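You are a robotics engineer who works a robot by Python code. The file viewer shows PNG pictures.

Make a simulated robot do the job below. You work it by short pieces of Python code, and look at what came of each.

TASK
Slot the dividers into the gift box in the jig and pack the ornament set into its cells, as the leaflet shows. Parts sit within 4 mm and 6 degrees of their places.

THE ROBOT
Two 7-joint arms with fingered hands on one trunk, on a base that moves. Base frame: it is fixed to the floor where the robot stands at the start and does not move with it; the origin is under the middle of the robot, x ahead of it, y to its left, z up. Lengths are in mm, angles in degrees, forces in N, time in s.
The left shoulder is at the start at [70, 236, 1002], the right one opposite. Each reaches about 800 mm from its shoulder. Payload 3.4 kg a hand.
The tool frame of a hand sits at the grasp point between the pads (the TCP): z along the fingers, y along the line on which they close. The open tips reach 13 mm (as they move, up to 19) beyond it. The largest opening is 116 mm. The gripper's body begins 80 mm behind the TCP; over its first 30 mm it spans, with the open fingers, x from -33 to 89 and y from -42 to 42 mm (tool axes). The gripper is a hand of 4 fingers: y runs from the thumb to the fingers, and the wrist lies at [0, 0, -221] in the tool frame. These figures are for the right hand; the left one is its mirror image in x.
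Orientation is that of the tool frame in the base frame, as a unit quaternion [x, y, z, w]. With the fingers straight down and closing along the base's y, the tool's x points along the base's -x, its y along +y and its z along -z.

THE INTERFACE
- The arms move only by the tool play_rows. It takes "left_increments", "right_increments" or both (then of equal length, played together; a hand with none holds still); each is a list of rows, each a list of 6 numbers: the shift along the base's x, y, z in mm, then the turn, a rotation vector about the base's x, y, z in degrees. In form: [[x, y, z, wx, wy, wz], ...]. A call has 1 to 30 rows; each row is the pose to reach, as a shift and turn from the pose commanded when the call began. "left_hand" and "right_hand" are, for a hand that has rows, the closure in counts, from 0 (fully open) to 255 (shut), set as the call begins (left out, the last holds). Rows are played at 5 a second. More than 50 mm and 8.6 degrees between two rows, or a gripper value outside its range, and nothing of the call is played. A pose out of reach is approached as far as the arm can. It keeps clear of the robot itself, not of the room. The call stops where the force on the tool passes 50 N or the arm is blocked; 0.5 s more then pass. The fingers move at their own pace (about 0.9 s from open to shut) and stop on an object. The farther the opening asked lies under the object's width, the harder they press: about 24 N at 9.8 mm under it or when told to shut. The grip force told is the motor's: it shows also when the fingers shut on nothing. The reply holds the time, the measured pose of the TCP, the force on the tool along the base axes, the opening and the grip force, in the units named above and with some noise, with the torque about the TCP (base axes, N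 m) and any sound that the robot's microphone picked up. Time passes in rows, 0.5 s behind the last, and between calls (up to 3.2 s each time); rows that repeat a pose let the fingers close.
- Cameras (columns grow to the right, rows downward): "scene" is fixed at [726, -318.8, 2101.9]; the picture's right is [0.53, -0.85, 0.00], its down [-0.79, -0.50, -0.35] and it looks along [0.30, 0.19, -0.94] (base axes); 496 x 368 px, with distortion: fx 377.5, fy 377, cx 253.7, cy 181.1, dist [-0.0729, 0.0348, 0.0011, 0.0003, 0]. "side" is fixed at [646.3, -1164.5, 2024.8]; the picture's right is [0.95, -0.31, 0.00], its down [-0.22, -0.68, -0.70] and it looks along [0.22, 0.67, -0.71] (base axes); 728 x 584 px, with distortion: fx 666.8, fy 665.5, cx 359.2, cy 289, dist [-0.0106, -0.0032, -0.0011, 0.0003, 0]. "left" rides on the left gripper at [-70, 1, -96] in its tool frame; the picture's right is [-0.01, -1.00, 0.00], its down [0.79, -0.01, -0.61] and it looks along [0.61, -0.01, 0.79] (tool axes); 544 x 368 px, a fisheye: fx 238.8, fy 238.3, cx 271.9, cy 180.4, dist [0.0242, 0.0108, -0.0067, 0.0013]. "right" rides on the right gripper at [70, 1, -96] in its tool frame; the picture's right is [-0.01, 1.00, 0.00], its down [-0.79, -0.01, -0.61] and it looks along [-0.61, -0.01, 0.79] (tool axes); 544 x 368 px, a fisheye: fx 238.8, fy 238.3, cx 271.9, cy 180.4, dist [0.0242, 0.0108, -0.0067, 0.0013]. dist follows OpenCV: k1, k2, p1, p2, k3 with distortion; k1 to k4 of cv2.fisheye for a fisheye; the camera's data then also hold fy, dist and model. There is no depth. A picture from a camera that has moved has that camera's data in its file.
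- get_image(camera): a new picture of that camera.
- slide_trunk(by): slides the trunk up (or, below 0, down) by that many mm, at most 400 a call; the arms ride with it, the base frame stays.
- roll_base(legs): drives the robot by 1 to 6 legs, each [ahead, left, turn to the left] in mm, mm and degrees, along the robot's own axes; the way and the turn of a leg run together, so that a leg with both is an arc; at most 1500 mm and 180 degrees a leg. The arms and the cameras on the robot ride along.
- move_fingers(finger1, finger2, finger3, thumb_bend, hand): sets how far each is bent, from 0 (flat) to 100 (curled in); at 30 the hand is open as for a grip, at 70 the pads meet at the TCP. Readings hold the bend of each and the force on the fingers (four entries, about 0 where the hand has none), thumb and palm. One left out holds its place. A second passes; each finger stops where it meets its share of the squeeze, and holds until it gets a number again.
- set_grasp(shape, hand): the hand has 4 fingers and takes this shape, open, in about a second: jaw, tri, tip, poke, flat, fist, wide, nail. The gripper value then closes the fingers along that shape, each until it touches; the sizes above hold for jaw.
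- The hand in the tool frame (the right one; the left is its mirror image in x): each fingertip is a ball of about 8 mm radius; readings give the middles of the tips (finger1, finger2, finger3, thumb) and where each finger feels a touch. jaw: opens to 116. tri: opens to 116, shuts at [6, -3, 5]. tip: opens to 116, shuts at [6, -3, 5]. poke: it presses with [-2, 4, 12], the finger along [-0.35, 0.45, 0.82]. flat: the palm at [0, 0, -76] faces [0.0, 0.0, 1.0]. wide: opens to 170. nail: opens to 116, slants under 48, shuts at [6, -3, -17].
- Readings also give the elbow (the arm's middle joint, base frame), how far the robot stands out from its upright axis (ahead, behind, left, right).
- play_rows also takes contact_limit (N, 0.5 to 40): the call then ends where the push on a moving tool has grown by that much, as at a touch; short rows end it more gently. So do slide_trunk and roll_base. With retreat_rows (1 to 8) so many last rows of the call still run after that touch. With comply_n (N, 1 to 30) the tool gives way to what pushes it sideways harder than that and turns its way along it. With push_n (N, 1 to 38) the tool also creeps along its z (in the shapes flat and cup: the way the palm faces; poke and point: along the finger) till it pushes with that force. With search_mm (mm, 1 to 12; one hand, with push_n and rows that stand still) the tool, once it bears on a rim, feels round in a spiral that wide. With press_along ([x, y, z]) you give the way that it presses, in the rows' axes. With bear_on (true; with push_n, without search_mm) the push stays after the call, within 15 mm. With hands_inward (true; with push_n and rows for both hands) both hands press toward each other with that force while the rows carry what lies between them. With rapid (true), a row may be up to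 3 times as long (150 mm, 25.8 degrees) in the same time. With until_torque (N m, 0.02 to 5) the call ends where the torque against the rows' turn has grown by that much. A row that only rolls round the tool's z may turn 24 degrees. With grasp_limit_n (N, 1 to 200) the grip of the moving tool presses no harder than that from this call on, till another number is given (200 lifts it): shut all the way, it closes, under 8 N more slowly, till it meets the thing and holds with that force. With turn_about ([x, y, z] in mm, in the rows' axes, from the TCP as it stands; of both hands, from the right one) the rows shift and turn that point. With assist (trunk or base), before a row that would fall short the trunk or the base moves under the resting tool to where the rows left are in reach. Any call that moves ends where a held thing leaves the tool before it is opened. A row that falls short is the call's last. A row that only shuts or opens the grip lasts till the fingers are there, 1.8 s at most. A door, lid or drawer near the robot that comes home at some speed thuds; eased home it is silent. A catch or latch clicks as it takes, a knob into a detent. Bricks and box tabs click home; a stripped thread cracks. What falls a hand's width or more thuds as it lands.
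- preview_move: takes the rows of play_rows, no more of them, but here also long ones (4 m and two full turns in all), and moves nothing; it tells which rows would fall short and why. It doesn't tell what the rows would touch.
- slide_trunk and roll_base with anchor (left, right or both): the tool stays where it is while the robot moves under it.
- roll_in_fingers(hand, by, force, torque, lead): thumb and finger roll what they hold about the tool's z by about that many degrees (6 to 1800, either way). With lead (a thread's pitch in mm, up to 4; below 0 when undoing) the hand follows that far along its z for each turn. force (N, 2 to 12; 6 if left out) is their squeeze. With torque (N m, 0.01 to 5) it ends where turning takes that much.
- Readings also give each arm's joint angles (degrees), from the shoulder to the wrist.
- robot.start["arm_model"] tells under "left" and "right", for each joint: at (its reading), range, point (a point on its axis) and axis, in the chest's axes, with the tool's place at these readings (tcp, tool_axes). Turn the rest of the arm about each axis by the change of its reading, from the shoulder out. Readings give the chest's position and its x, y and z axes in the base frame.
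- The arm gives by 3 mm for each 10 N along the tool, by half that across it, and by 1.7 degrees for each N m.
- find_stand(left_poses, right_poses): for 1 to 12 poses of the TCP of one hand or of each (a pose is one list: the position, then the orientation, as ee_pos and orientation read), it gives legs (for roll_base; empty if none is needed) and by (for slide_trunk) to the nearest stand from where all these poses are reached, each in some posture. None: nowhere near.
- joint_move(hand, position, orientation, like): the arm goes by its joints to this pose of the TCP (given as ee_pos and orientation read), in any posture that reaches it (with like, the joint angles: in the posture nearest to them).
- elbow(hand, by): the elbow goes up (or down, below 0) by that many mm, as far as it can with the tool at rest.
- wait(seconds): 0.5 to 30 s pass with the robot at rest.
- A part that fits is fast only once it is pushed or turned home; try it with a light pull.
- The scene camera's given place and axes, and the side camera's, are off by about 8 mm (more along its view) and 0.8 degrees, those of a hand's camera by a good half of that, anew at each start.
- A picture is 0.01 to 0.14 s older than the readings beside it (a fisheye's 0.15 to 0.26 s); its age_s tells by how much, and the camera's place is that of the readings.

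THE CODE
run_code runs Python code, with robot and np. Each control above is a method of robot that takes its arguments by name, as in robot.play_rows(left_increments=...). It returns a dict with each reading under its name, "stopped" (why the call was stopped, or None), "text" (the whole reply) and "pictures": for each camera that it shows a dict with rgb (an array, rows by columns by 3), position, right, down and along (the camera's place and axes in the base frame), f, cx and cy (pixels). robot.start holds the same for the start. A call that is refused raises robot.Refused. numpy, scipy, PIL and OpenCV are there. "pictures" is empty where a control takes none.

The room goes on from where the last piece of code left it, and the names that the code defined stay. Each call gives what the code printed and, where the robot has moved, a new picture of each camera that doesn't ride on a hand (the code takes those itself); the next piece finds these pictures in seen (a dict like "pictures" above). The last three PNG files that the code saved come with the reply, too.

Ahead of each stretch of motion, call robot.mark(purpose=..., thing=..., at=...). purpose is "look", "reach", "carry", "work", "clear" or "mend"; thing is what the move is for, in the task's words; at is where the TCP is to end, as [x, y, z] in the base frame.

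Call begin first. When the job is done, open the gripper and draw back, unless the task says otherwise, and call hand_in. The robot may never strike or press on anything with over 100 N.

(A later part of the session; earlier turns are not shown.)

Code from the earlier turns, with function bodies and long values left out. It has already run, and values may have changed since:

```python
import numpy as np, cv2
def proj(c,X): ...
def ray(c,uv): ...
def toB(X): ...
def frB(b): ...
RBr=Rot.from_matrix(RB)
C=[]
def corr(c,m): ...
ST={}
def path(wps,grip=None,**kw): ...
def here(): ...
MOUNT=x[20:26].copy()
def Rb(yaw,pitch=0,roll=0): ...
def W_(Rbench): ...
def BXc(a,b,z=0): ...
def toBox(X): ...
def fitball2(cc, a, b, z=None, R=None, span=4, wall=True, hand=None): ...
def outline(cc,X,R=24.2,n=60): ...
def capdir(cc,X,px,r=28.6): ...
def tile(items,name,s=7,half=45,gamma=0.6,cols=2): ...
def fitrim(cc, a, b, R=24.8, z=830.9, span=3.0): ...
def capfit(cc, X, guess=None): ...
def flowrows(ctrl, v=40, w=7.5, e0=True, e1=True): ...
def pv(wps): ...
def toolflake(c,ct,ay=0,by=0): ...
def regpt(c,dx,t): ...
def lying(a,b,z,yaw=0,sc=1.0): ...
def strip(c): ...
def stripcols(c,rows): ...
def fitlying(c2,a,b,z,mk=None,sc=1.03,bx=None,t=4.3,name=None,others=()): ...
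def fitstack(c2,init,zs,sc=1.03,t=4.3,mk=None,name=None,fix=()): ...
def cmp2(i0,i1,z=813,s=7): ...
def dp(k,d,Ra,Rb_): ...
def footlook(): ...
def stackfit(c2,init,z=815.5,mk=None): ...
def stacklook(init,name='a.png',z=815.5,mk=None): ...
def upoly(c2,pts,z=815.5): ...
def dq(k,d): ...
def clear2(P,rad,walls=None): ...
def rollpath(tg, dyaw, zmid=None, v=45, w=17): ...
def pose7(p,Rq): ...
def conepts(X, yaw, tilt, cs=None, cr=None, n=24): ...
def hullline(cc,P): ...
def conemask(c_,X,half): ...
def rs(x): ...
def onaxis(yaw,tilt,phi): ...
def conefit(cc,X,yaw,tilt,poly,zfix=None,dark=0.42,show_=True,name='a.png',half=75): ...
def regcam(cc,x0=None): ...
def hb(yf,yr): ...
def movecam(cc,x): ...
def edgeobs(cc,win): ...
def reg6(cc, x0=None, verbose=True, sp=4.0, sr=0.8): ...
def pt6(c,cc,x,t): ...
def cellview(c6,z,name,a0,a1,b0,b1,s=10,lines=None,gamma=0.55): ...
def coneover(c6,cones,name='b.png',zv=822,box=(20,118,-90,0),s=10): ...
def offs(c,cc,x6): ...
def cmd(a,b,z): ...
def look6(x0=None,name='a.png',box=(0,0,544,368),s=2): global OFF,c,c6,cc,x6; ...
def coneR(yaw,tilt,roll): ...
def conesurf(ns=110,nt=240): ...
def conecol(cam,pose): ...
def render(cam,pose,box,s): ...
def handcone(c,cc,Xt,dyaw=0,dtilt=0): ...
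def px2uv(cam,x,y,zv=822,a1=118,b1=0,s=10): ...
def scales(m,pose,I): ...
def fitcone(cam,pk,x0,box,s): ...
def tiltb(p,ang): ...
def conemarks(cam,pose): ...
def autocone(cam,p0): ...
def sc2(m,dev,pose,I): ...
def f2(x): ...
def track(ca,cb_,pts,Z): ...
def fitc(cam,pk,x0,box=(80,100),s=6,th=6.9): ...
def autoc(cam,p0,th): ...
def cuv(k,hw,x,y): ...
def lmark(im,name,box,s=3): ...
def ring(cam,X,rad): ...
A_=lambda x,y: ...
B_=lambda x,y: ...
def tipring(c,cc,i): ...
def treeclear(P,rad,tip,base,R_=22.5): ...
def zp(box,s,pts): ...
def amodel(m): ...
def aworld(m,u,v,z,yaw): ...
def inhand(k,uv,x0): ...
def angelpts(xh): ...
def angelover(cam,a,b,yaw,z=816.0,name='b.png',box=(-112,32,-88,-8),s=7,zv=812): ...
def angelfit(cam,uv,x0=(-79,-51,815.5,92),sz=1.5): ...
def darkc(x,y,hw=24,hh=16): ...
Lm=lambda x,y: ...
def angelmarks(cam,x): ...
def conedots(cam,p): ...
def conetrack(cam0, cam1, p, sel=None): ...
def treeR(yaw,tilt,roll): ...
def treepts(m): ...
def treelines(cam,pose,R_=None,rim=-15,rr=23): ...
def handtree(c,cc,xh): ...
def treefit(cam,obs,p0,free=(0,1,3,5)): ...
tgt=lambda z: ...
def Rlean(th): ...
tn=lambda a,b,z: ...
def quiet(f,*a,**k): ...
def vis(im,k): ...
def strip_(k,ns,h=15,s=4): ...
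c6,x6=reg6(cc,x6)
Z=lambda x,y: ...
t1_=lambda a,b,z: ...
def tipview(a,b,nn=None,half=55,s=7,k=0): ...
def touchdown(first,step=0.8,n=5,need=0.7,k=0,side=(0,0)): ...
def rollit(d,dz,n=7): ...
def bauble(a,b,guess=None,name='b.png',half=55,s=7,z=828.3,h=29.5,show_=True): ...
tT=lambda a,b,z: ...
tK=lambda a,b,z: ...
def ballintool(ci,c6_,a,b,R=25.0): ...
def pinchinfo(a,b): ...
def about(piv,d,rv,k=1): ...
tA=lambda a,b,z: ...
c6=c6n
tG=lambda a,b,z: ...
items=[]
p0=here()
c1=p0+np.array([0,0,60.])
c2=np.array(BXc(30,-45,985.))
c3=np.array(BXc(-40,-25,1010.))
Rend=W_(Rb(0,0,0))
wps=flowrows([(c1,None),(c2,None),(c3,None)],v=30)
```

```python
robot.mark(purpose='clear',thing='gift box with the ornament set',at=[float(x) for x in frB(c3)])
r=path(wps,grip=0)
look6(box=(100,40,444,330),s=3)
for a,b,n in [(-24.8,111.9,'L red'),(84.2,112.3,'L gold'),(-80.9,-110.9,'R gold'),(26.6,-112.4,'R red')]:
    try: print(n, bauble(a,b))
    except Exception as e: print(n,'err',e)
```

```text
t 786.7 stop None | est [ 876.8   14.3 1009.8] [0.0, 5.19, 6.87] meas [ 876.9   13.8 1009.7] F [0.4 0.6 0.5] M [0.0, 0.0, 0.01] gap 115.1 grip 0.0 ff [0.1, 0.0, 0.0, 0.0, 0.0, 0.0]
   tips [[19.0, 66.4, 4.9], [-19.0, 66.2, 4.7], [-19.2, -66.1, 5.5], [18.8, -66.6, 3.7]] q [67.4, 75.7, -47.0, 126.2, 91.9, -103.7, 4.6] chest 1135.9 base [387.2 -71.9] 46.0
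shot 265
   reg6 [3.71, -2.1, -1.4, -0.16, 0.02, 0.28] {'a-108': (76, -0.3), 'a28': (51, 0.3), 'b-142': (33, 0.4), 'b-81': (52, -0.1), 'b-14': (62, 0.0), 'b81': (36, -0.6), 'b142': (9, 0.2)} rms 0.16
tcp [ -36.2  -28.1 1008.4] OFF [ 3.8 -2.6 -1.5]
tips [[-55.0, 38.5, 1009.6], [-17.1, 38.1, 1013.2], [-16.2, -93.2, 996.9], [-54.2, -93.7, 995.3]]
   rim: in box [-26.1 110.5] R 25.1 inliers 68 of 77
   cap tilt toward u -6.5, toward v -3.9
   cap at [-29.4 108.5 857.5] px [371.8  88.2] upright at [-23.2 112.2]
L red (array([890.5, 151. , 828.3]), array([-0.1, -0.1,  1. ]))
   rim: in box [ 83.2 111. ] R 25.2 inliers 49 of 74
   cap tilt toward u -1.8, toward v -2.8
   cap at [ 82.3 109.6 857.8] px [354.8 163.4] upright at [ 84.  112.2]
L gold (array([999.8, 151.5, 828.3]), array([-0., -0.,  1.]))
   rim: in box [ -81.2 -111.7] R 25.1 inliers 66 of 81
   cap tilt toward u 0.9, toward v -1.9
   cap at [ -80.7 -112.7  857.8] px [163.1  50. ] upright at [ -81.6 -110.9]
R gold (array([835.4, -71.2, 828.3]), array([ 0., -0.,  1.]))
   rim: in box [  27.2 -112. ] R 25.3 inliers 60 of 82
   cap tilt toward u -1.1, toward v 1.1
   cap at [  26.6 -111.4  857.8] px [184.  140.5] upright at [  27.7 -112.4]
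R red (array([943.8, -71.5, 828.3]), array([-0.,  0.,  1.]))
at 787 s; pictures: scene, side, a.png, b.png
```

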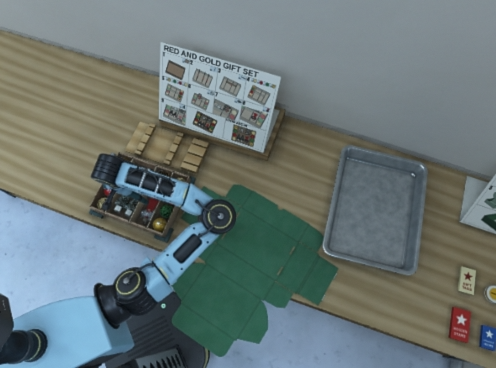

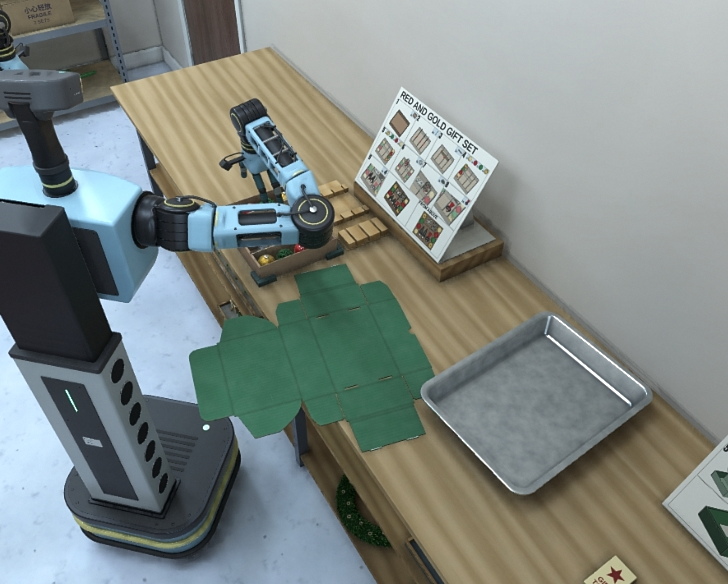

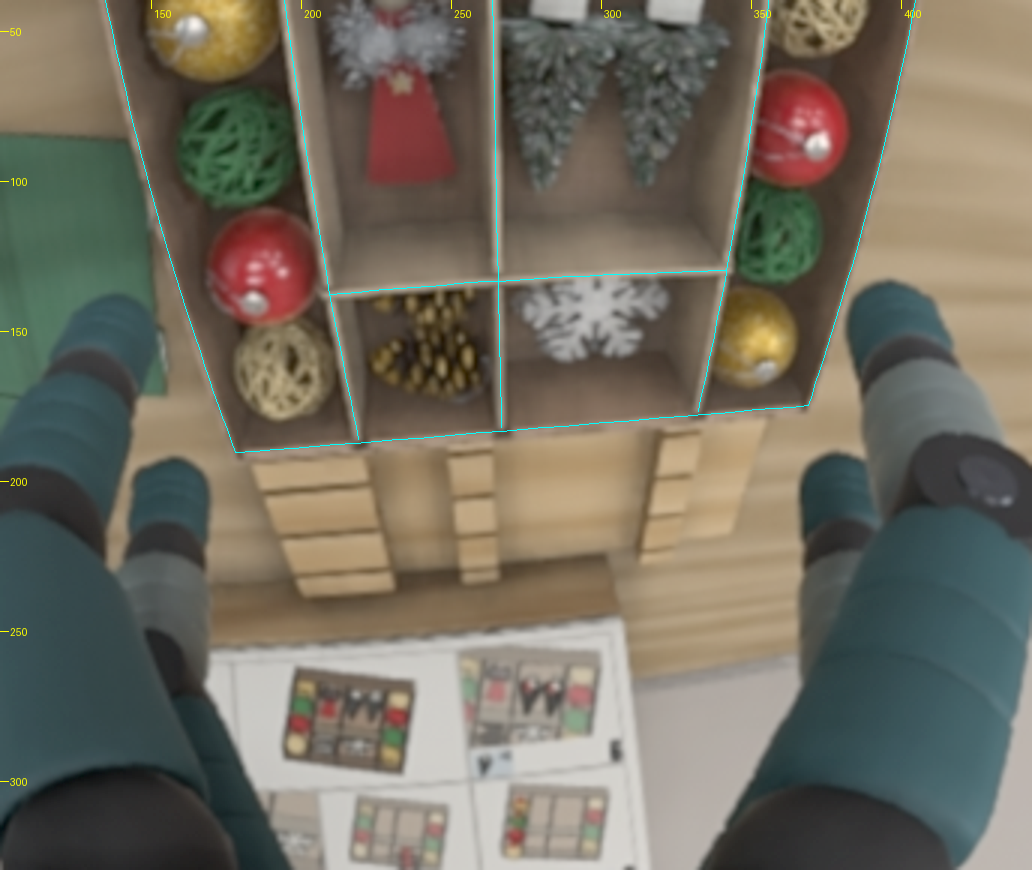

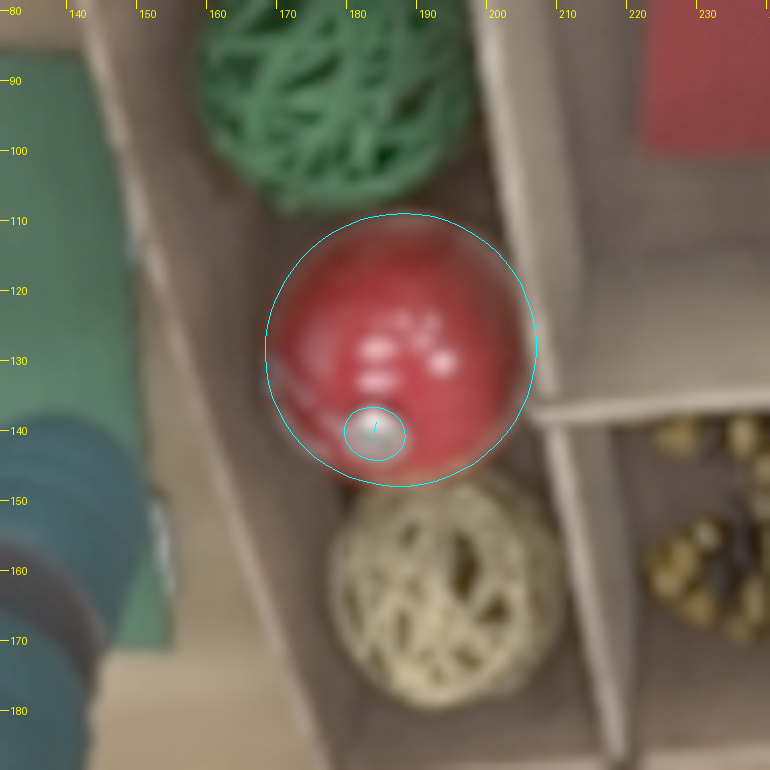

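```python
for k in range(3):
    look6(box=(330,40,410,130),s=10)
    bauble(-24.8,111.9)
```

```text
shot 266
   reg6 [3.57, -2.12, -1.39, -0.15, -0.01, 0.28] {'a-108': (76, -0.3), 'a28': (49, 0.3), 'b-142': (32, 0.4), 'b-81': (52, -0.2), 'b-14': (63, 0.0), 'b81': (35, -0.6), 'b142': (9, 0.2)} rms 0.16
tcp [ -36.3  -28.1 1008.4] OFF [ 3.7 -2.6 -1.5]
tips [[-55.1, 38.5, 1009.6], [-17.2, 38.0, 1013.2], [-16.3, -93.3, 997.0], [-54.3, -93.8, 995.3]]
   rim: in box [-26.  110.6] R 25.1 inliers 66 of 77
   cap tilt toward u -6.7, toward v -4.0
   cap at [-29.4 108.5 857.5] px [371.8  88.2] upright at [-23.1 112.3]
shot 267
   reg6 [3.46, -2.05, -1.4, -0.17, -0.03, 0.28] {'a-108': (76, -0.4), 'a28': (50, 0.3), 'b-142': (33, 0.4), 'b-81': (52, -0.1), 'b-14': (62, 0.0), 'b81': (36, -0.6), 'b142': (9, 0.2)} rms 0.15
tcp [ -36.3  -28.1 1008.5] OFF [ 3.6 -2.6 -1.5]
tips [[-55.1, 38.5, 1009.6], [-17.3, 38.1, 1013.2], [-16.4, -93.2, 997.0], [-54.4, -93.7, 995.3]]
   rim: in box [-26.  110.6] R 25.1 inliers 64 of 77
   cap tilt toward u -7.1, toward v -4.2
   cap at [-29.6 108.5 857.5] px [371.8  88. ] upright at [-22.9 112.4]
shot 268
   reg6 [3.42, -2.1, -1.5, -0.15, -0.05, 0.26] {'a-108': (76, -0.4), 'a28': (51, 0.3), 'b-142': (33, 0.5), 'b-81': (52, -0.1), 'b-14': (62, 0.0), 'b81': (34, -0.6), 'b142': (10, 0.2)} rms 0.15
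tcp [ -36.3  -28.1 1008.4] OFF [ 3.6 -2.6 -1.6]
tips [[-55.1, 38.5, 1009.6], [-17.3, 38.0, 1013.2], [-16.4, -93.3, 996.9], [-54.4, -93.7, 995.2]]
   rim: in box [-26.  110.6] R 25.1 inliers 61 of 77
   cap tilt toward u -7.0, toward v -4.2
   cap at [-29.6 108.4 857.5] px [371.8  88. ] upright at [-22.9 112.4]
at 787 s; pictures: a.png, b.png
```

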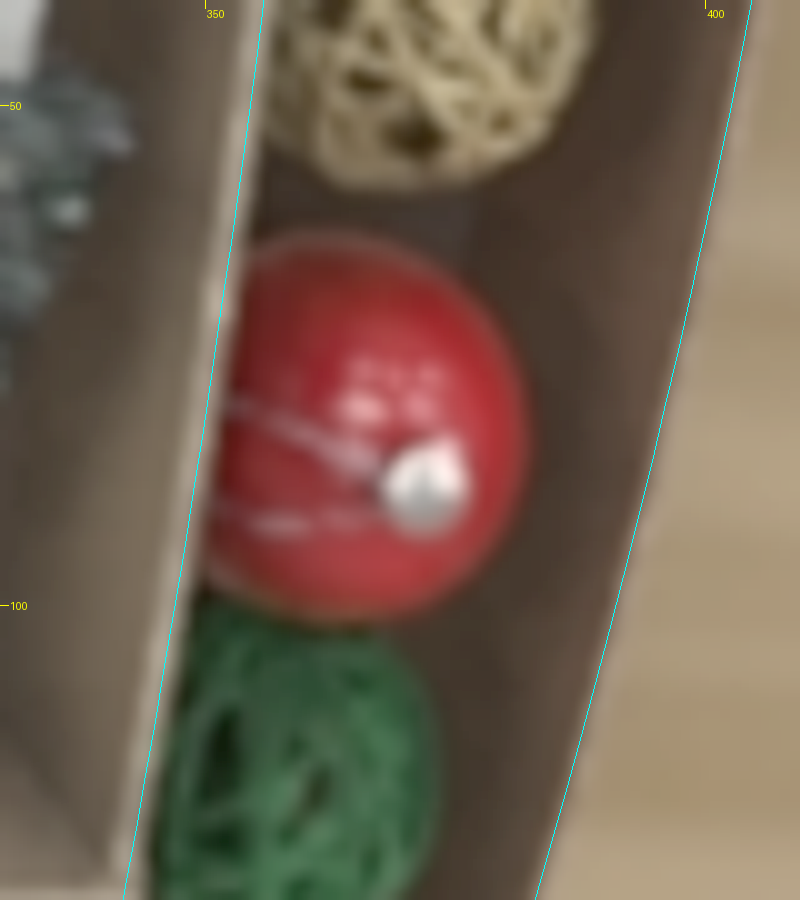

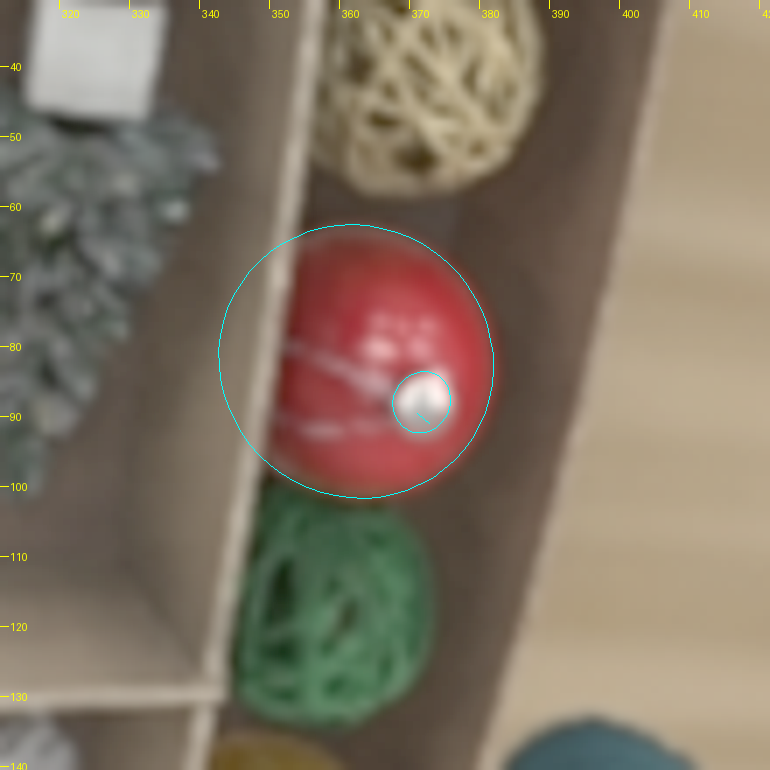

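```python
X=BXc(-26,111.2,828.3)
for i in range(225,len(C)):
    c_=C[i]; cc_=corr(c_,MOUNT)
    uv=proj(cc_,frB([X]))[0]
    cp=toBox(toB(cc_['position']))
    print(i,cp.round(0),uv.round(0))
```

```text
225 [-38. 104. 946.] [314.   9.]
226 [-34. 104. 936.] [306.   7.]
227 [ 49. 166. 979.] [195.  79.]
228 [ 51. 166. 966.] [183.  86.]
229 [ 45. 176. 962.] [192. 103.]
230 [ 43. 179. 962.] [195. 106.]
231 [ 45. 178. 963.] [193. 104.]
232 [ 46. 177. 976.] [198.  96.]
233 [  1. 170. 970.] [202.  94.]
234 [ -2. 171. 961.] [205. 101.]
235 [ 13. 179. 964.] [185. 113.]
236 [ 14. 177. 976.] [185. 101.]
237 [ 94. 177. 953.] [117. 114.]
238 [ 82. 166. 960.] [131.  94.]
239 [ 81. 167. 959.] [131.  96.]
240 [ 70. 178. 962.] [150. 108.]
241 [ 78. 179. 955.] [109. 121.]
242 [ 78. 180. 948.] [106. 128.]
243 [ 77. 180. 949.] [107. 127.]
244 [ 83. 180. 952.] [109. 123.]
245 [ 87. 179. 950.] [108. 123.]
246 [ 87. 179. 966.] [119. 111.]
247 [ -1. 170. 973.] [205.  92.]
248 [ -1. 171. 961.] [204. 102.]
249 [ 17. 178. 963.] [178. 114.]
250 [ 17. 179. 978.] [183. 104.]
251 [ 60. -47. 979.] [  90. -192.]
252 [ 26.  -8. 990.] [ 180. -164.]
253 [-117. -105.  976.] [492. 161.]
254 [-119. -105.  930.] [520. 192.]
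255 [-119.  -99.  924.] [527. 190.]
256 [-119.  -97.  934.] [520. 184.]
257 [-152.  -46.  975.] [429. 172.]
258 [-151.  -45.  963.] [435. 180.]
259 [-147.  -52.  964.] [442. 175.]
260 [-145.  -54.  978.] [436. 164.]
261 [-48. -61. 977.] [462.  60.]
262 [-48. -62. 966.] [472.  64.]
263 [-38. -60. 967.] [474.  51.]
264 [-37. -60. 982.] [460.  45.]
265 [-122.  -33. 1098.] [360.  84.]
266 [-122.  -33. 1098.] [360.  84.]
267 [-122.  -33. 1098.] [360.  84.]
268 [-122.  -33. 1098.] [360.  84.]
at 787 s; pictures: none, as the robot has not moved
```

```python
REG={}
items=[]
for i in (250,257,260,261,264,268):
    cc_=corr(C[i],MOUNT)
    try:
        c6_,x_=reg6(cc_,x6,verbose=True)
    except Exception as e:
        print(i,'regfail',e); continue
    REG[i]=c6_
    try:
        Xi,e=fitrim(c6_,-26,111.2,z=828.3)
    except Exception as e:
        print('rimfail',e); Xi=BXc(-26.1,111.4,828.3)
    px=capfit(c6_,Xi); n=capdir(c6_,Xi,px,29.5)
    e1=np.cross(n,[1,0,0]); e1/=np.linalg.norm(e1); e2=np.cross(n,e1); t=np.linspace(0,2*np.pi,30)[:,None]
    items.append((c6_,Xi+[0,0,14],[outline(c6_,Xi,25)]))
    print(i,px)
tile(items,'a.png',s=6,half=42,cols=3)
```

```text
reg6 [-1.91, 1.94, -4.47, -0.27, -0.15, 0.44] {'a-108': (17, -0.0), 'a28': (49, 0.3), 'a108': (51, -0.2), 'b-14': (29, -0.1), 'b81': (26, 0.0), 'b142': (30, 0.1)} rms 0.2
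   rim: in box [-26.  111.6] R 25.0 inliers 69 of 76
   cap tilt toward u -3.9, toward v -1.5
250 [170.9 132.5]
   reg6 [3.07, -1.61, 1.15, -0.39, 0.34, 0.22] {'a-108': (76, -0.3), 'a28': (35, 0.3), 'b-142': (12, 0.3), 'b-81': (43, -0.2), 'b-14': (51, 0.1), 'b81': (12, -0.2)} rms 0.2
   rim: in box [-26.1 110.5] R 24.9 inliers 28 of 34
   cap tilt toward u -6.2, toward v -3.9
257 [446.5 189.4]
   reg6 [2.93, -1.65, -2.14, 0.03, 0.2, 0.39] {'a-108': (75, -0.3), 'a28': (29, 0.2), 'b-142': (14, 0.5), 'b-81': (47, -0.3), 'b-14': (50, -0.0), 'b81': (14, -0.0)} rms 0.16
   rim: in box [-25.6 110.4] R 25.3 inliers 34 of 43
   cap tilt toward u -6.6, toward v -4.1
260 [454.  182.8]
   reg6 [-0.58, -0.02, -0.26, -0.15, -0.08, 0.29] {'a28': (41, 0.4), 'a108': (46, -0.4), 'b-142': (6, 0.1), 'b-81': (39, -0.6), 'b-14': (27, 0.0), 'b81': (16, 0.2)} rms 0.28
   rim: in box [-26.2 111.3] R 25.1 inliers 47 of 52
   cap tilt toward u -5.9, toward v -5.0
261 [488.2  70.6]
   reg6 [1.87, -0.91, -2.48, 0.15, -0.15, 0.41] {'a28': (48, 0.4), 'a108': (46, -0.4), 'b-142': (4, 0.1), 'b-81': (35, -0.7), 'b-14': (27, 0.0), 'b81': (21, 0.2)} rms 0.28
   rim: in box [-26.4 111.4] R 25.3 inliers 45 of 51
   cap tilt toward u -5.6, toward v -4.2
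264 [489.   51.4]
   reg6 [3.43, -2.11, -1.49, -0.15, -0.04, 0.26] {'a-108': (76, -0.4), 'a28': (51, 0.3), 'b-142': (33, 0.5), 'b-81': (52, -0.1), 'b-14': (62, 0.0), 'b81': (34, -0.6), 'b142': (10, 0.2)} rms 0.15
   rim: in box [-25.9 110.6] R 25.1 inliers 63 of 77
   cap tilt toward u -7.0, toward v -4.2
268 [371.8  88. ]
at 787 s; pictures: a.png
```

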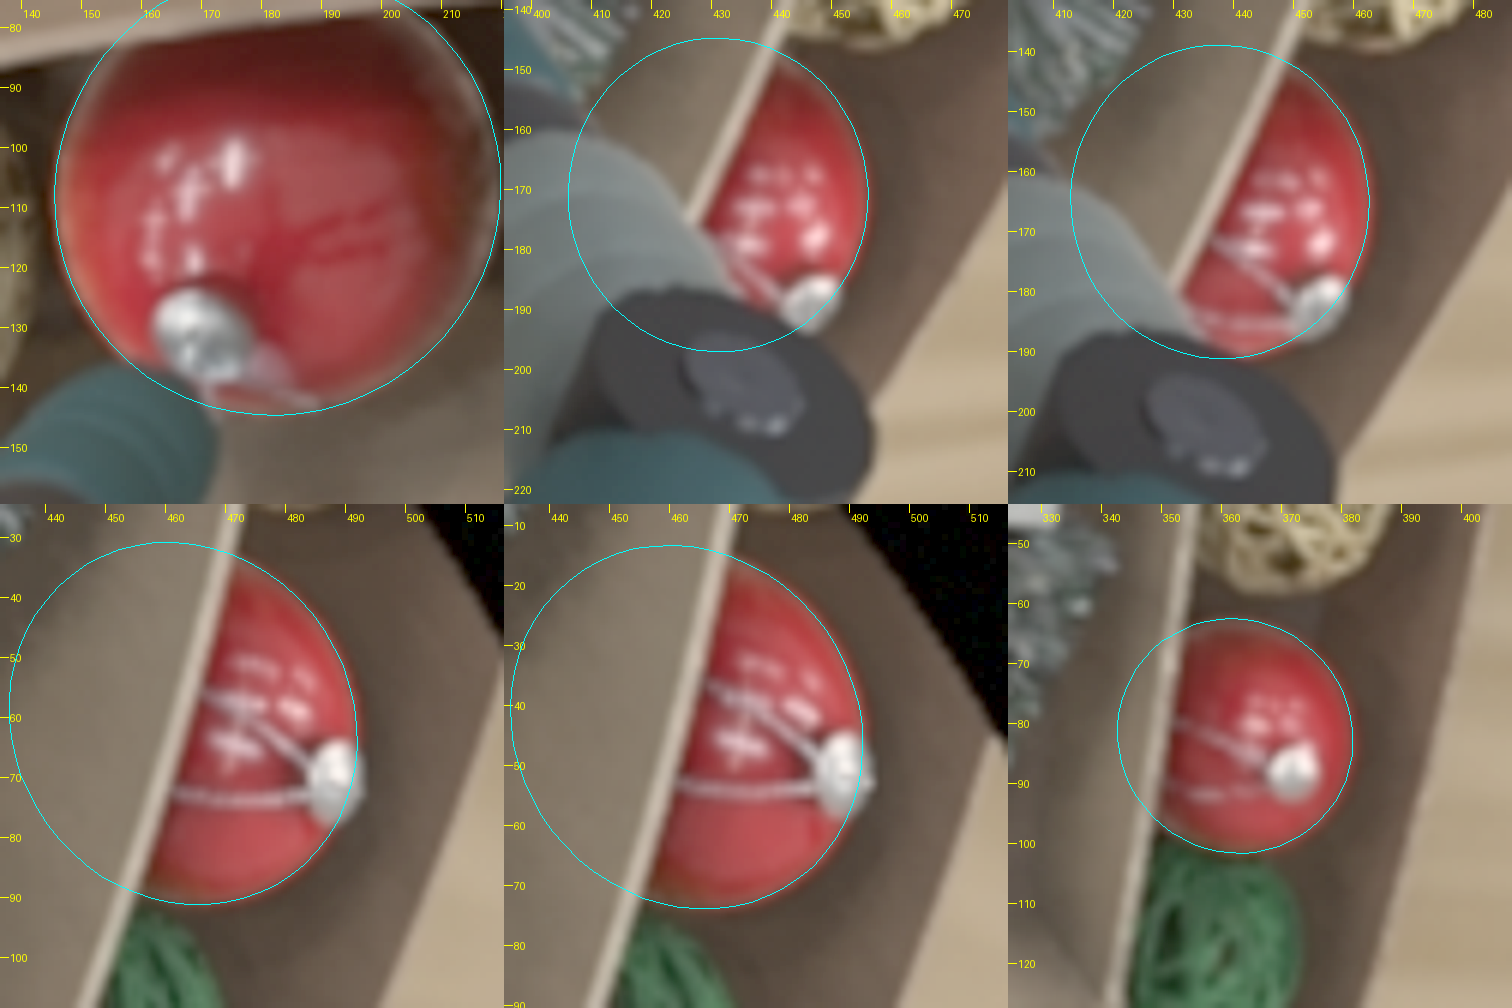

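```python
import io, contextlib
rows_=[]
for i,c6_ in REG.items():
    with contextlib.redirect_stdout(io.StringIO()):
        Xi,e=fitrim(c6_,-26,111.2,z=828.3)
    px=capfit(c6_,Xi)
    cp=toB(c6_['position']); d=toB(ray(c6_,np.array([px],float)))[0]; d/=np.linalg.norm(d)
    rows_.append((i,cp-Xi,d))
def tri(sel,w=None):
    A=np.zeros((3,3)); b_=np.zeros(3)
    for k,(i,o,d) in enumerate(rows_):
        if i in sel:
            M=(np.eye(3)-np.outer(d,d))*(w.get(i,1) if w else 1); A+=M; b_+=M@o
    P=np.linalg.solve(A,b_)
    res=[(i,np.round(np.linalg.norm(np.cross(P-o,d)),2)) for i,o,d in rows_ if i in sel]
    print(sel,'cap rel',P.round(2),'len',np.linalg.norm(P).round(1),'tilt',np.degrees(np.arctan2(np.hypot(P[0],P[1]),P[2])).round(1),res)
tri([250,257,260,261,264,268],{250:4})
for j in (257,260,261,264,268): tri([250,j])
```

```text
[250, 257, 260, 261, 264, 268] cap rel [-2.7 -1.3 28.4] len 28.6 tilt 6.0 [(250, np.float64(0.25)), (257, np.float64(0.28)), (260, np.float64(0.22)), (261, np.float64(0.22)), (264, np.float64(0.28)), (268, np.float64(0.65))]
[250, 257] cap rel [-2.4 -1.2 28.6] len 28.7 tilt 5.4 [(250, np.float64(0.12)), (257, np.float64(0.12))]
[250, 260] cap rel [-2.5 -1.2 28.5] len 28.6 tilt 5.6 [(250, np.float64(0.18)), (260, np.float64(0.18))]
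[250, 261] cap rel [-2.7 -1.4 28.3] len 28.5 tilt 6.1 [(250, np.float64(0.23)), (261, np.float64(0.23))]
[250, 264] cap rel [-2.6 -1.3 28.5] len 28.7 tilt 5.8 [(250, np.float64(0.25)), (264, np.float64(0.25))]
[250, 268] cap rel [-2.9 -1.5 27.9] len 28.1 tilt 6.6 [(250, np.float64(0.31)), (268, np.float64(0.31))]
at 787 s; pictures: none, as the robot has not moved
```

```python
def multi(a,b,shots,h=28.5,name='a.png',guess={},s=5,half=40):
    items=[]; R_=[]
    for i in shots:
        if i not in REG:
            try:
                with contextlib.redirect_stdout(io.StringIO()): REG[i]=reg6(corr(C[i],MOUNT),np.zeros(6))[0]
            except Exception as e: print(i,'regfail'); continue
        c6_=REG[i]; uv=proj(c6_,frB([BXc(a,b,845)]))[0]
        if not(15<uv[0]<530 and 10<uv[1]<330): continue
        try:
            with contextlib.redirect_stdout(io.StringIO()):
                Xi,e=fitrim(c6_,a,b,z=828.3); px=capfit(c6_,Xi,guess.get(i)); n=capdir(c6_,Xi,px,h)
        except Exception as ex: print(i,'fail'); continue
        print(i,'cam',toBox(toB(c6_['position'])).round(0),'ball',toBox(Xi)[:2].round(1),len(e),'tilt',np.degrees(np.arcsin(n[:2])).round(1),'upright',(toBox(Xi)[:2]-25*np.arcsin(n[:2])).round(1))
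        e1=np.cross(n,[1,0,0]); e1/=np.linalg.norm(e1); e2=np.cross(n,e1); t=np.linspace(0,2*np.pi,30)[:,None]
        items.append((c6_,Xi+[0,0,14],[outline(c6_,Xi,25),proj(c6_,frB(Xi+n*h+5.3*(np.cos(t)*e1+np.sin(t)*e2)))]))
    tile(items,name,s=s,half=half,cols=3)
print('L gold'); multi(83.2,112,[246,247,250,252,260,261,264,268],name='a.png')
print('R gold'); multi(-81,-111.7,[256,257,260,268,267],name='b.png')
print('R red'); multi(27,-112,[264,267,268],name='c.png')
```

```text
L gold
246 cam [ 85. 184. 964.] ball [ 83.3 112.2] 45 tilt [-1.7 -1.4] upright [ 84.  112.8]
247 cam [ -2. 171. 973.] ball [ 83.3 112. ] 89 tilt [-1.3 -1.3] upright [ 83.8 112.5]
250 cam [ 15. 181. 974.] ball [ 83.2 112.1] 84 tilt [-1.2 -1.9] upright [ 83.8 113. ]
260 fail
261 cam [-49. -61. 976.] ball [ 84.1 111.1] 43 tilt [-0.5  1.9] upright [ 84.3 110.3]
264 cam [-36. -61. 980.] ball [ 84. 113.] 48 tilt [-0.7 -2.4] upright [ 84.4 114. ]
268 cam [-119.  -35. 1096.] ball [ 83.3 111. ] 74 tilt [-0.1 -1.6] upright [ 83.4 111.7]
R gold
256 cam [-115. -100.  930.] ball [ -82.  -108.8] 85 tilt [-7.4  9.9] upright [ -78.7 -113.2]
257 cam [-149.  -48.  976.] ball [ -83.3 -107.7] 32 tilt [-5.3  8.5] upright [ -80.9 -111.4]
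260 cam [-142.  -56.  976.] ball [ -80.9 -111.7] 46 tilt [ 1.1 -2.8] upright [ -81.4 -110.5]
268 cam [-119.  -35. 1096.] ball [ -81.1 -111.7] 81 tilt [ 0.9 -2.6] upright [ -81.5 -110.5]
267 cam [-119.  -35. 1096.] ball [ -81.1 -111.8] 81 tilt [ 1.1 -2.5] upright [ -81.6 -110.7]
R red
264 cam [-36. -61. 980.] ball [  27.1 -112.2] 90 tilt [ 1.1 -0.2] upright [  26.6 -112.1]
267 cam [-119.  -35. 1096.] ball [  27.3 -111.9] 80 tilt [-0.   0.2] upright [  27.3 -112. ]
268 cam [-119.  -35. 1096.] ball [  27.3 -111.9] 79 tilt [-0.2  0.3] upright [  27.4 -112. ]
at 787 s; pictures: a.png, b.png, c.png
```

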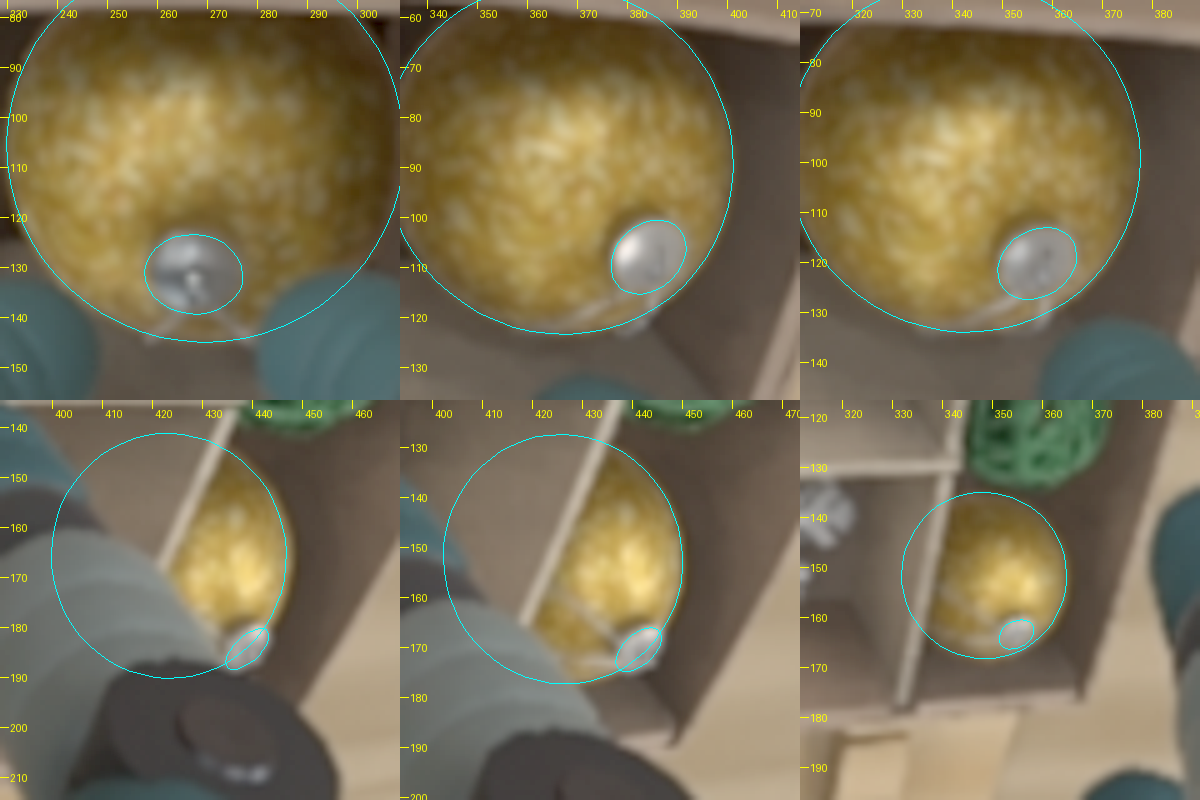

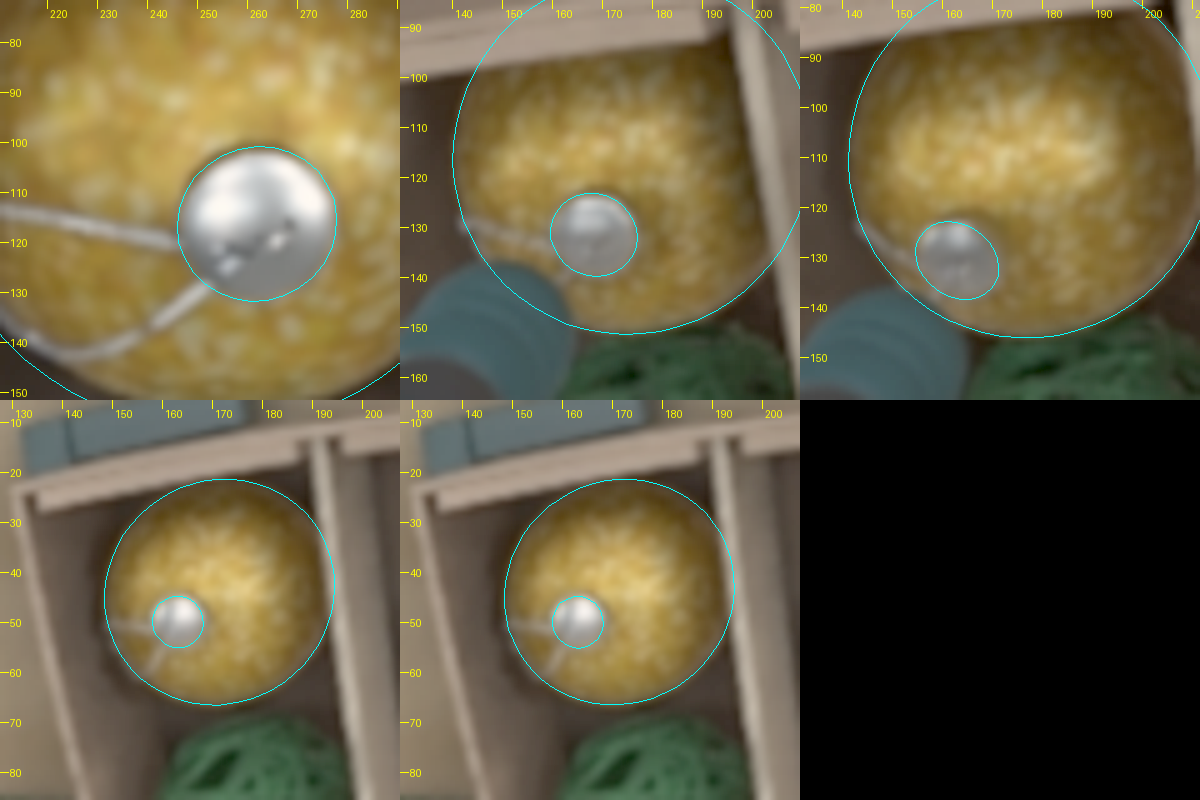

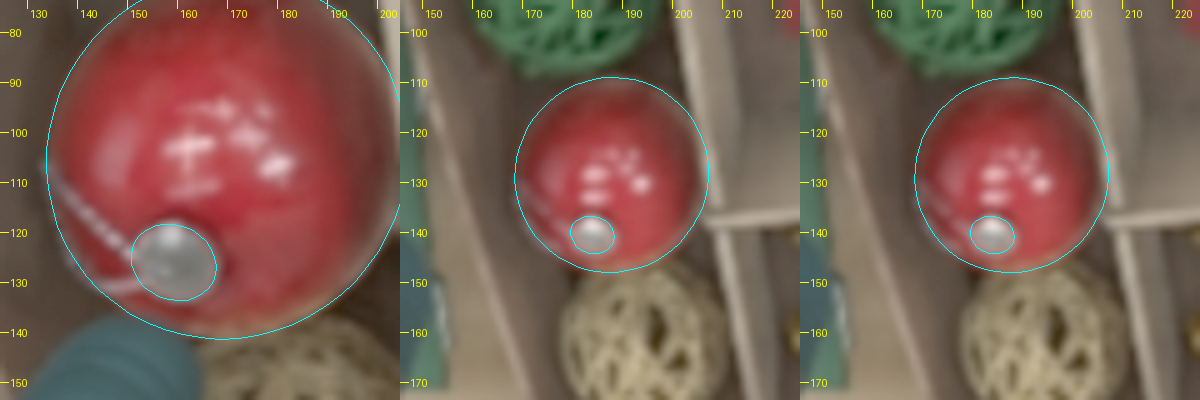

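```python
multi(-26,111.4,[233,236,247,250,257,264,268],name='a.png')
for i in (247,248,249,250,257,258,259,260,261,262,263,264,268):
    c_=C[i]; Rt=(RBr.inv()*c_['R']).as_matrix()
    tips=[toBox(toB(c_['p']+c_['R'].apply(t))).round(1).tolist() for t in c_['tips']]
    print(i,'tcp',toBox(toB(c_['p'])).round(1),'axes',Rt.T.round(2).tolist(),'\n    tips',tips, c_['tips'][0])
```

```text
233 cam [  1. 172. 969.] ball [-30.2 103.6] 33 tilt [-29.6  -0.7] upright [-17.3 103.9]
236 cam [ 15. 179. 973.] ball [-25.8 111.7] 77 tilt [-3.3 -1.8] upright [-24.4 112.5]
247 cam [ -2. 171. 973.] ball [-25.8 110.1] 31 tilt [nan nan] upright [nan nan]
250 cam [ 15. 181. 974.] ball [-26.  111.6] 76 tilt [-4.8 -2.8] upright [-23.9 112.8]
257 cam [-149.  -48.  976.] ball [-26.  110.5] 34 tilt [-4.9 -1.8] upright [-23.9 111.3]
264 cam [-36. -61. 980.] ball [-26.4 111.5] 51 tilt [-5.7 -2.1] upright [-23.9 112.4]
268 cam [-119.  -35. 1096.] ball [-26.  110.6] 77 tilt [-6.6 -3.2] upright [-23.1 111.9]
247 tcp [  6.2  85.  887.8] axes [[0.0, 0.99, -0.12], [0.99, 0.01, 0.12], [0.12, -0.12, -0.99]] 
    tips [[60.3, 103.0, 886.8], [59.6, 65.6, 891.0], [-44.4, 65.2, 879.1], [-46.0, 101.8, 874.4]] [18.1 53.8  5.4]
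248 tcp [  5.9  86.3 875.1] axes [[0.0, 0.99, -0.12], [0.99, 0.01, 0.12], [0.12, -0.12, -0.99]] 
    tips [[60.0, 104.2, 874.1], [59.3, 66.7, 878.2], [-44.7, 66.6, 866.5], [-45.9, 104.1, 862.3]] [18.1 53.8  5.4]
249 tcp [ 23.9  93.5 877. ] axes [[0.0, 0.99, -0.12], [0.99, 0.01, 0.12], [0.12, -0.12, -0.99]] 
    tips [[78.0, 111.4, 875.8], [77.3, 73.9, 879.9], [-26.8, 73.7, 868.5], [-27.3, 111.3, 863.1]] [18.1 53.8  5.4]
250 tcp [ 24.1  94.  892.7] axes [[0.0, 0.99, -0.12], [0.99, 0.01, 0.12], [0.12, -0.12, -0.99]] 
    tips [[78.2, 111.9, 891.6], [77.5, 74.4, 895.7], [-26.5, 74.3, 884.0], [-27.7, 111.7, 878.8]] [18.1 53.8  5.4]
257 tcp [-71.8 -45.4 884.8] axes [[-1.0, 0.0, -0.07], [0.0, 1.0, 0.05], [0.07, 0.05, -1.0]] 
    tips [[-90.3, 13.3, 881.7], [-52.1, 12.3, 883.7], [-52.6, -103.6, 878.3], [-90.4, -102.6, 875.9]] [19.  58.5  4.8]
258 tcp [-70.7 -44.4 872.6] axes [[-1.0, 0.0, -0.07], [0.0, 1.0, 0.05], [0.07, 0.05, -1.0]] 
    tips [[-89.2, 14.3, 869.5], [-51.0, 13.3, 871.4], [-51.5, -102.6, 866.3], [-88.7, -102.7, 864.3]] [19.  58.5  4.8]
259 tcp [-66.6 -51.9 873.7] axes [[-1.0, 0.01, -0.07], [0.0, 1.0, 0.05], [0.07, 0.05, -1.0]] 
    tips [[-85.1, 6.8, 870.6], [-46.8, 5.8, 872.5], [-47.4, -110.1, 867.4], [-84.9, -110.2, 864.9]] [19.  58.5  4.8]
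260 tcp [-65.1 -53.4 887.7] axes [[-1.0, 0.01, -0.07], [0.0, 1.0, 0.05], [0.07, 0.05, -1.0]] 
    tips [[-83.6, 5.4, 884.7], [-45.3, 4.3, 886.6], [-46.0, -111.6, 881.2], [-83.5, -111.6, 878.7]] [19.  58.5  4.8]
261 tcp [ 33.7 -54.7 888.6] axes [[-1.0, 0.01, -0.09], [-0.0, 0.99, 0.12], [0.09, 0.12, -0.99]] 
    tips [[15.2, 4.1, 889.2], [53.4, 3.0, 891.9], [53.1, -112.3, 878.6], [15.7, -112.1, 875.3]] [19.  58.5  4.8]
262 tcp [ 34.  -55.4 878.4] axes [[-1.0, 0.01, -0.09], [-0.0, 0.99, 0.12], [0.09, 0.12, -0.99]] 
    tips [[15.5, 3.5, 878.9], [53.7, 2.2, 881.6], [53.4, -113.0, 868.6], [15.9, -112.8, 865.2]] [19.  58.5  4.8]
263 tcp [ 44.2 -53.8 878.5] axes [[-1.0, 0.01, -0.09], [0.0, 0.99, 0.12], [0.09, 0.12, -0.99]] 
    tips [[25.7, 5.1, 879.0], [63.9, 3.8, 881.7], [63.5, -111.4, 868.6], [25.5, -111.6, 865.8]] [19.  58.5  4.8]
264 tcp [ 44.8 -53.2 894.3] axes [[-1.0, 0.01, -0.09], [0.0, 0.99, 0.12], [0.09, 0.12, -0.99]] 
    tips [[26.3, 5.6, 894.8], [64.5, 4.4, 897.5], [64.1, -110.9, 884.4], [26.7, -110.1, 881.7]] [19.  58.5  4.8]
268 tcp [ -39.8  -26.2 1009.8] axes [[-1.0, 0.01, -0.09], [-0.0, 0.99, 0.12], [0.09, 0.12, -0.99]] 
    tips [[-58.3, 40.5, 1011.2], [-20.5, 39.9, 1014.8], [-20.2, -91.4, 998.2], [-58.2, -91.7, 996.5]] [19.  66.4  4.9]
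at 787 s; pictures: a.png
```

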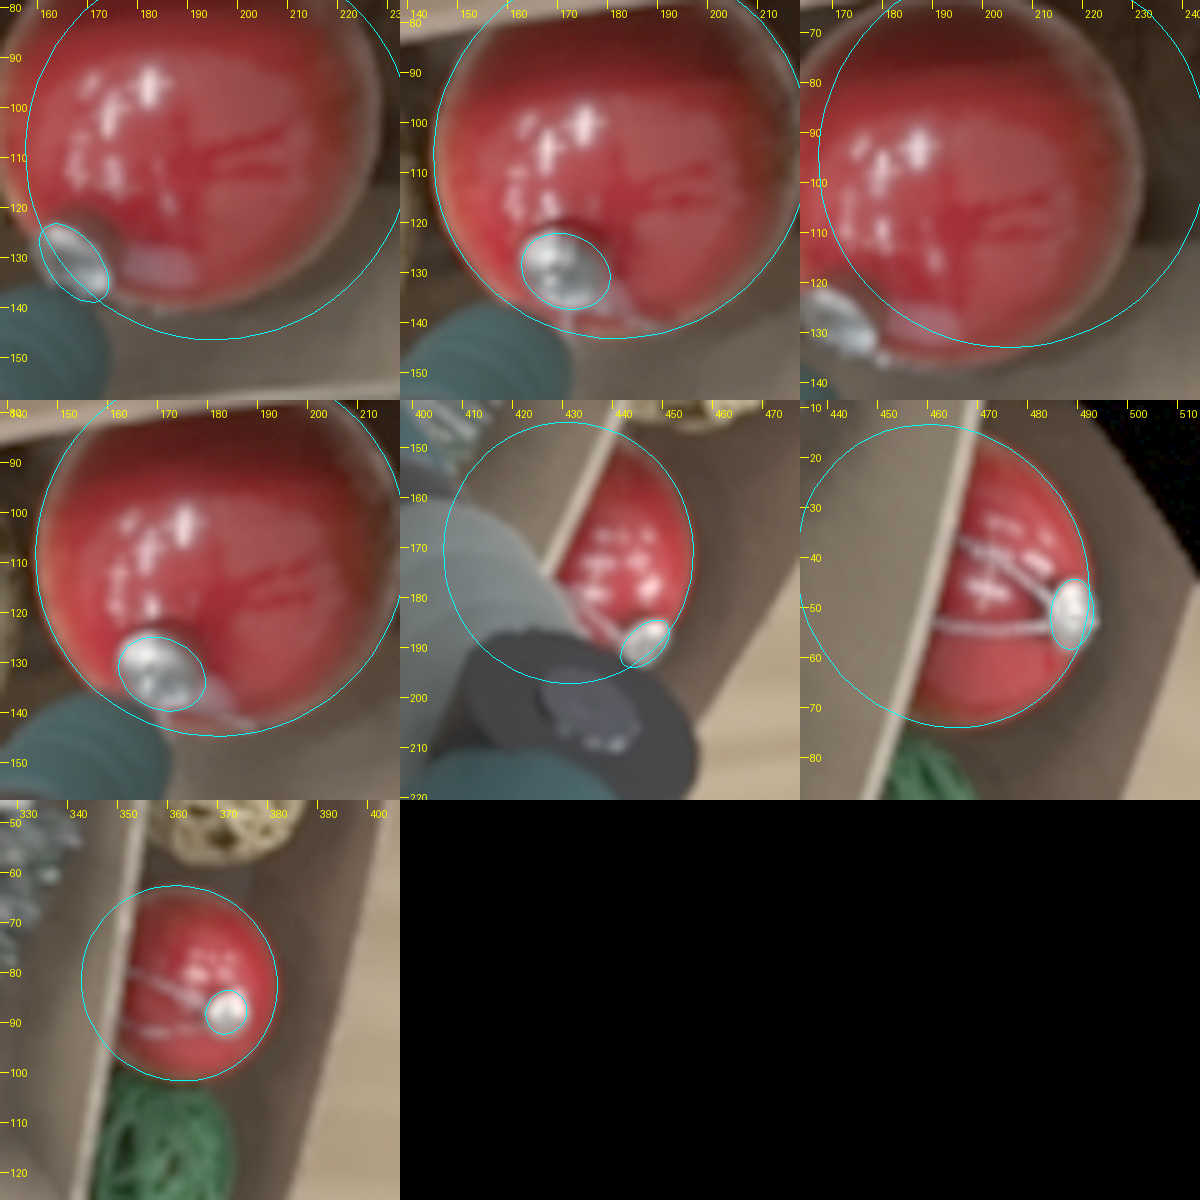

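```python
for i in (235,236,249,250):
    if i not in REG:
        with contextlib.redirect_stdout(io.StringIO()): REG[i]=reg6(corr(C[i],MOUNT),np.zeros(6))[0]
    print(i); fitrim(REG[i],-25.5,111.8,z=828.3)
its=[]
for i in (236,249,250,268):
    its.append((REG[i],BXc(-2,112,828.3),[outline(REG[i],BXc(-26,111.4,828.3),25),outline(REG[i],BXc(24.9,113,828),25)]))
tile(its,'a.png',s=4,half=75,cols=2)
Rm=W_(Rb(0,5,-7))
f1=np.array([19,58.5,4.8])
off=toB(Rm.apply(f1)); print('finger1 offset',off.round(1),[toB(Rm.apply(np.array(t))).round(1) for t in ([-19,58.5,4.8],[19,-58.5,4.8],[-19,-58.5,4.8])])
tipgoal=BXc(-28.7,110.1,880)
goal=tipgoal-off; print(toBox(goal))
wps=flowrows([(goal+[0,0,70],Rm),(goal,Rm)],v=32)
pv(wps)
for p,_ in wps: print(np.round(toBox(p),1))
```

```text
235
   rim: in box [-26.9 112.8] R 25.0 inliers 66 of 66
236
   rim: in box [-25.8 111.7] R 25.0 inliers 76 of 77
249
   rim: in box [-26.2 111.3] R 25.0 inliers 64 of 69
250
   rim: in box [-26.  111.6] R 25.0 inliers 69 of 76
finger1 offset [-18.5  57.3 -13.5] [array([ 19.3,  57.7, -10.2]), array([-18.5, -58.8,   0.7]), array([ 19.3, -58.4,   4. ])]
[-10.2  52.8 893.5]
7 every row is in reach
[ -36.7  -17.1 1004.7]
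[-30.2   0.1 992.4]
[-22.2  21.1 973.1]
[-15.8  38.1 949.8]
[-11.6  49.1 922.8]
[-10.3  52.5 902.4]
[-10.2  52.8 893.5]
at 787 s; pictures: scene, side, a.png
```

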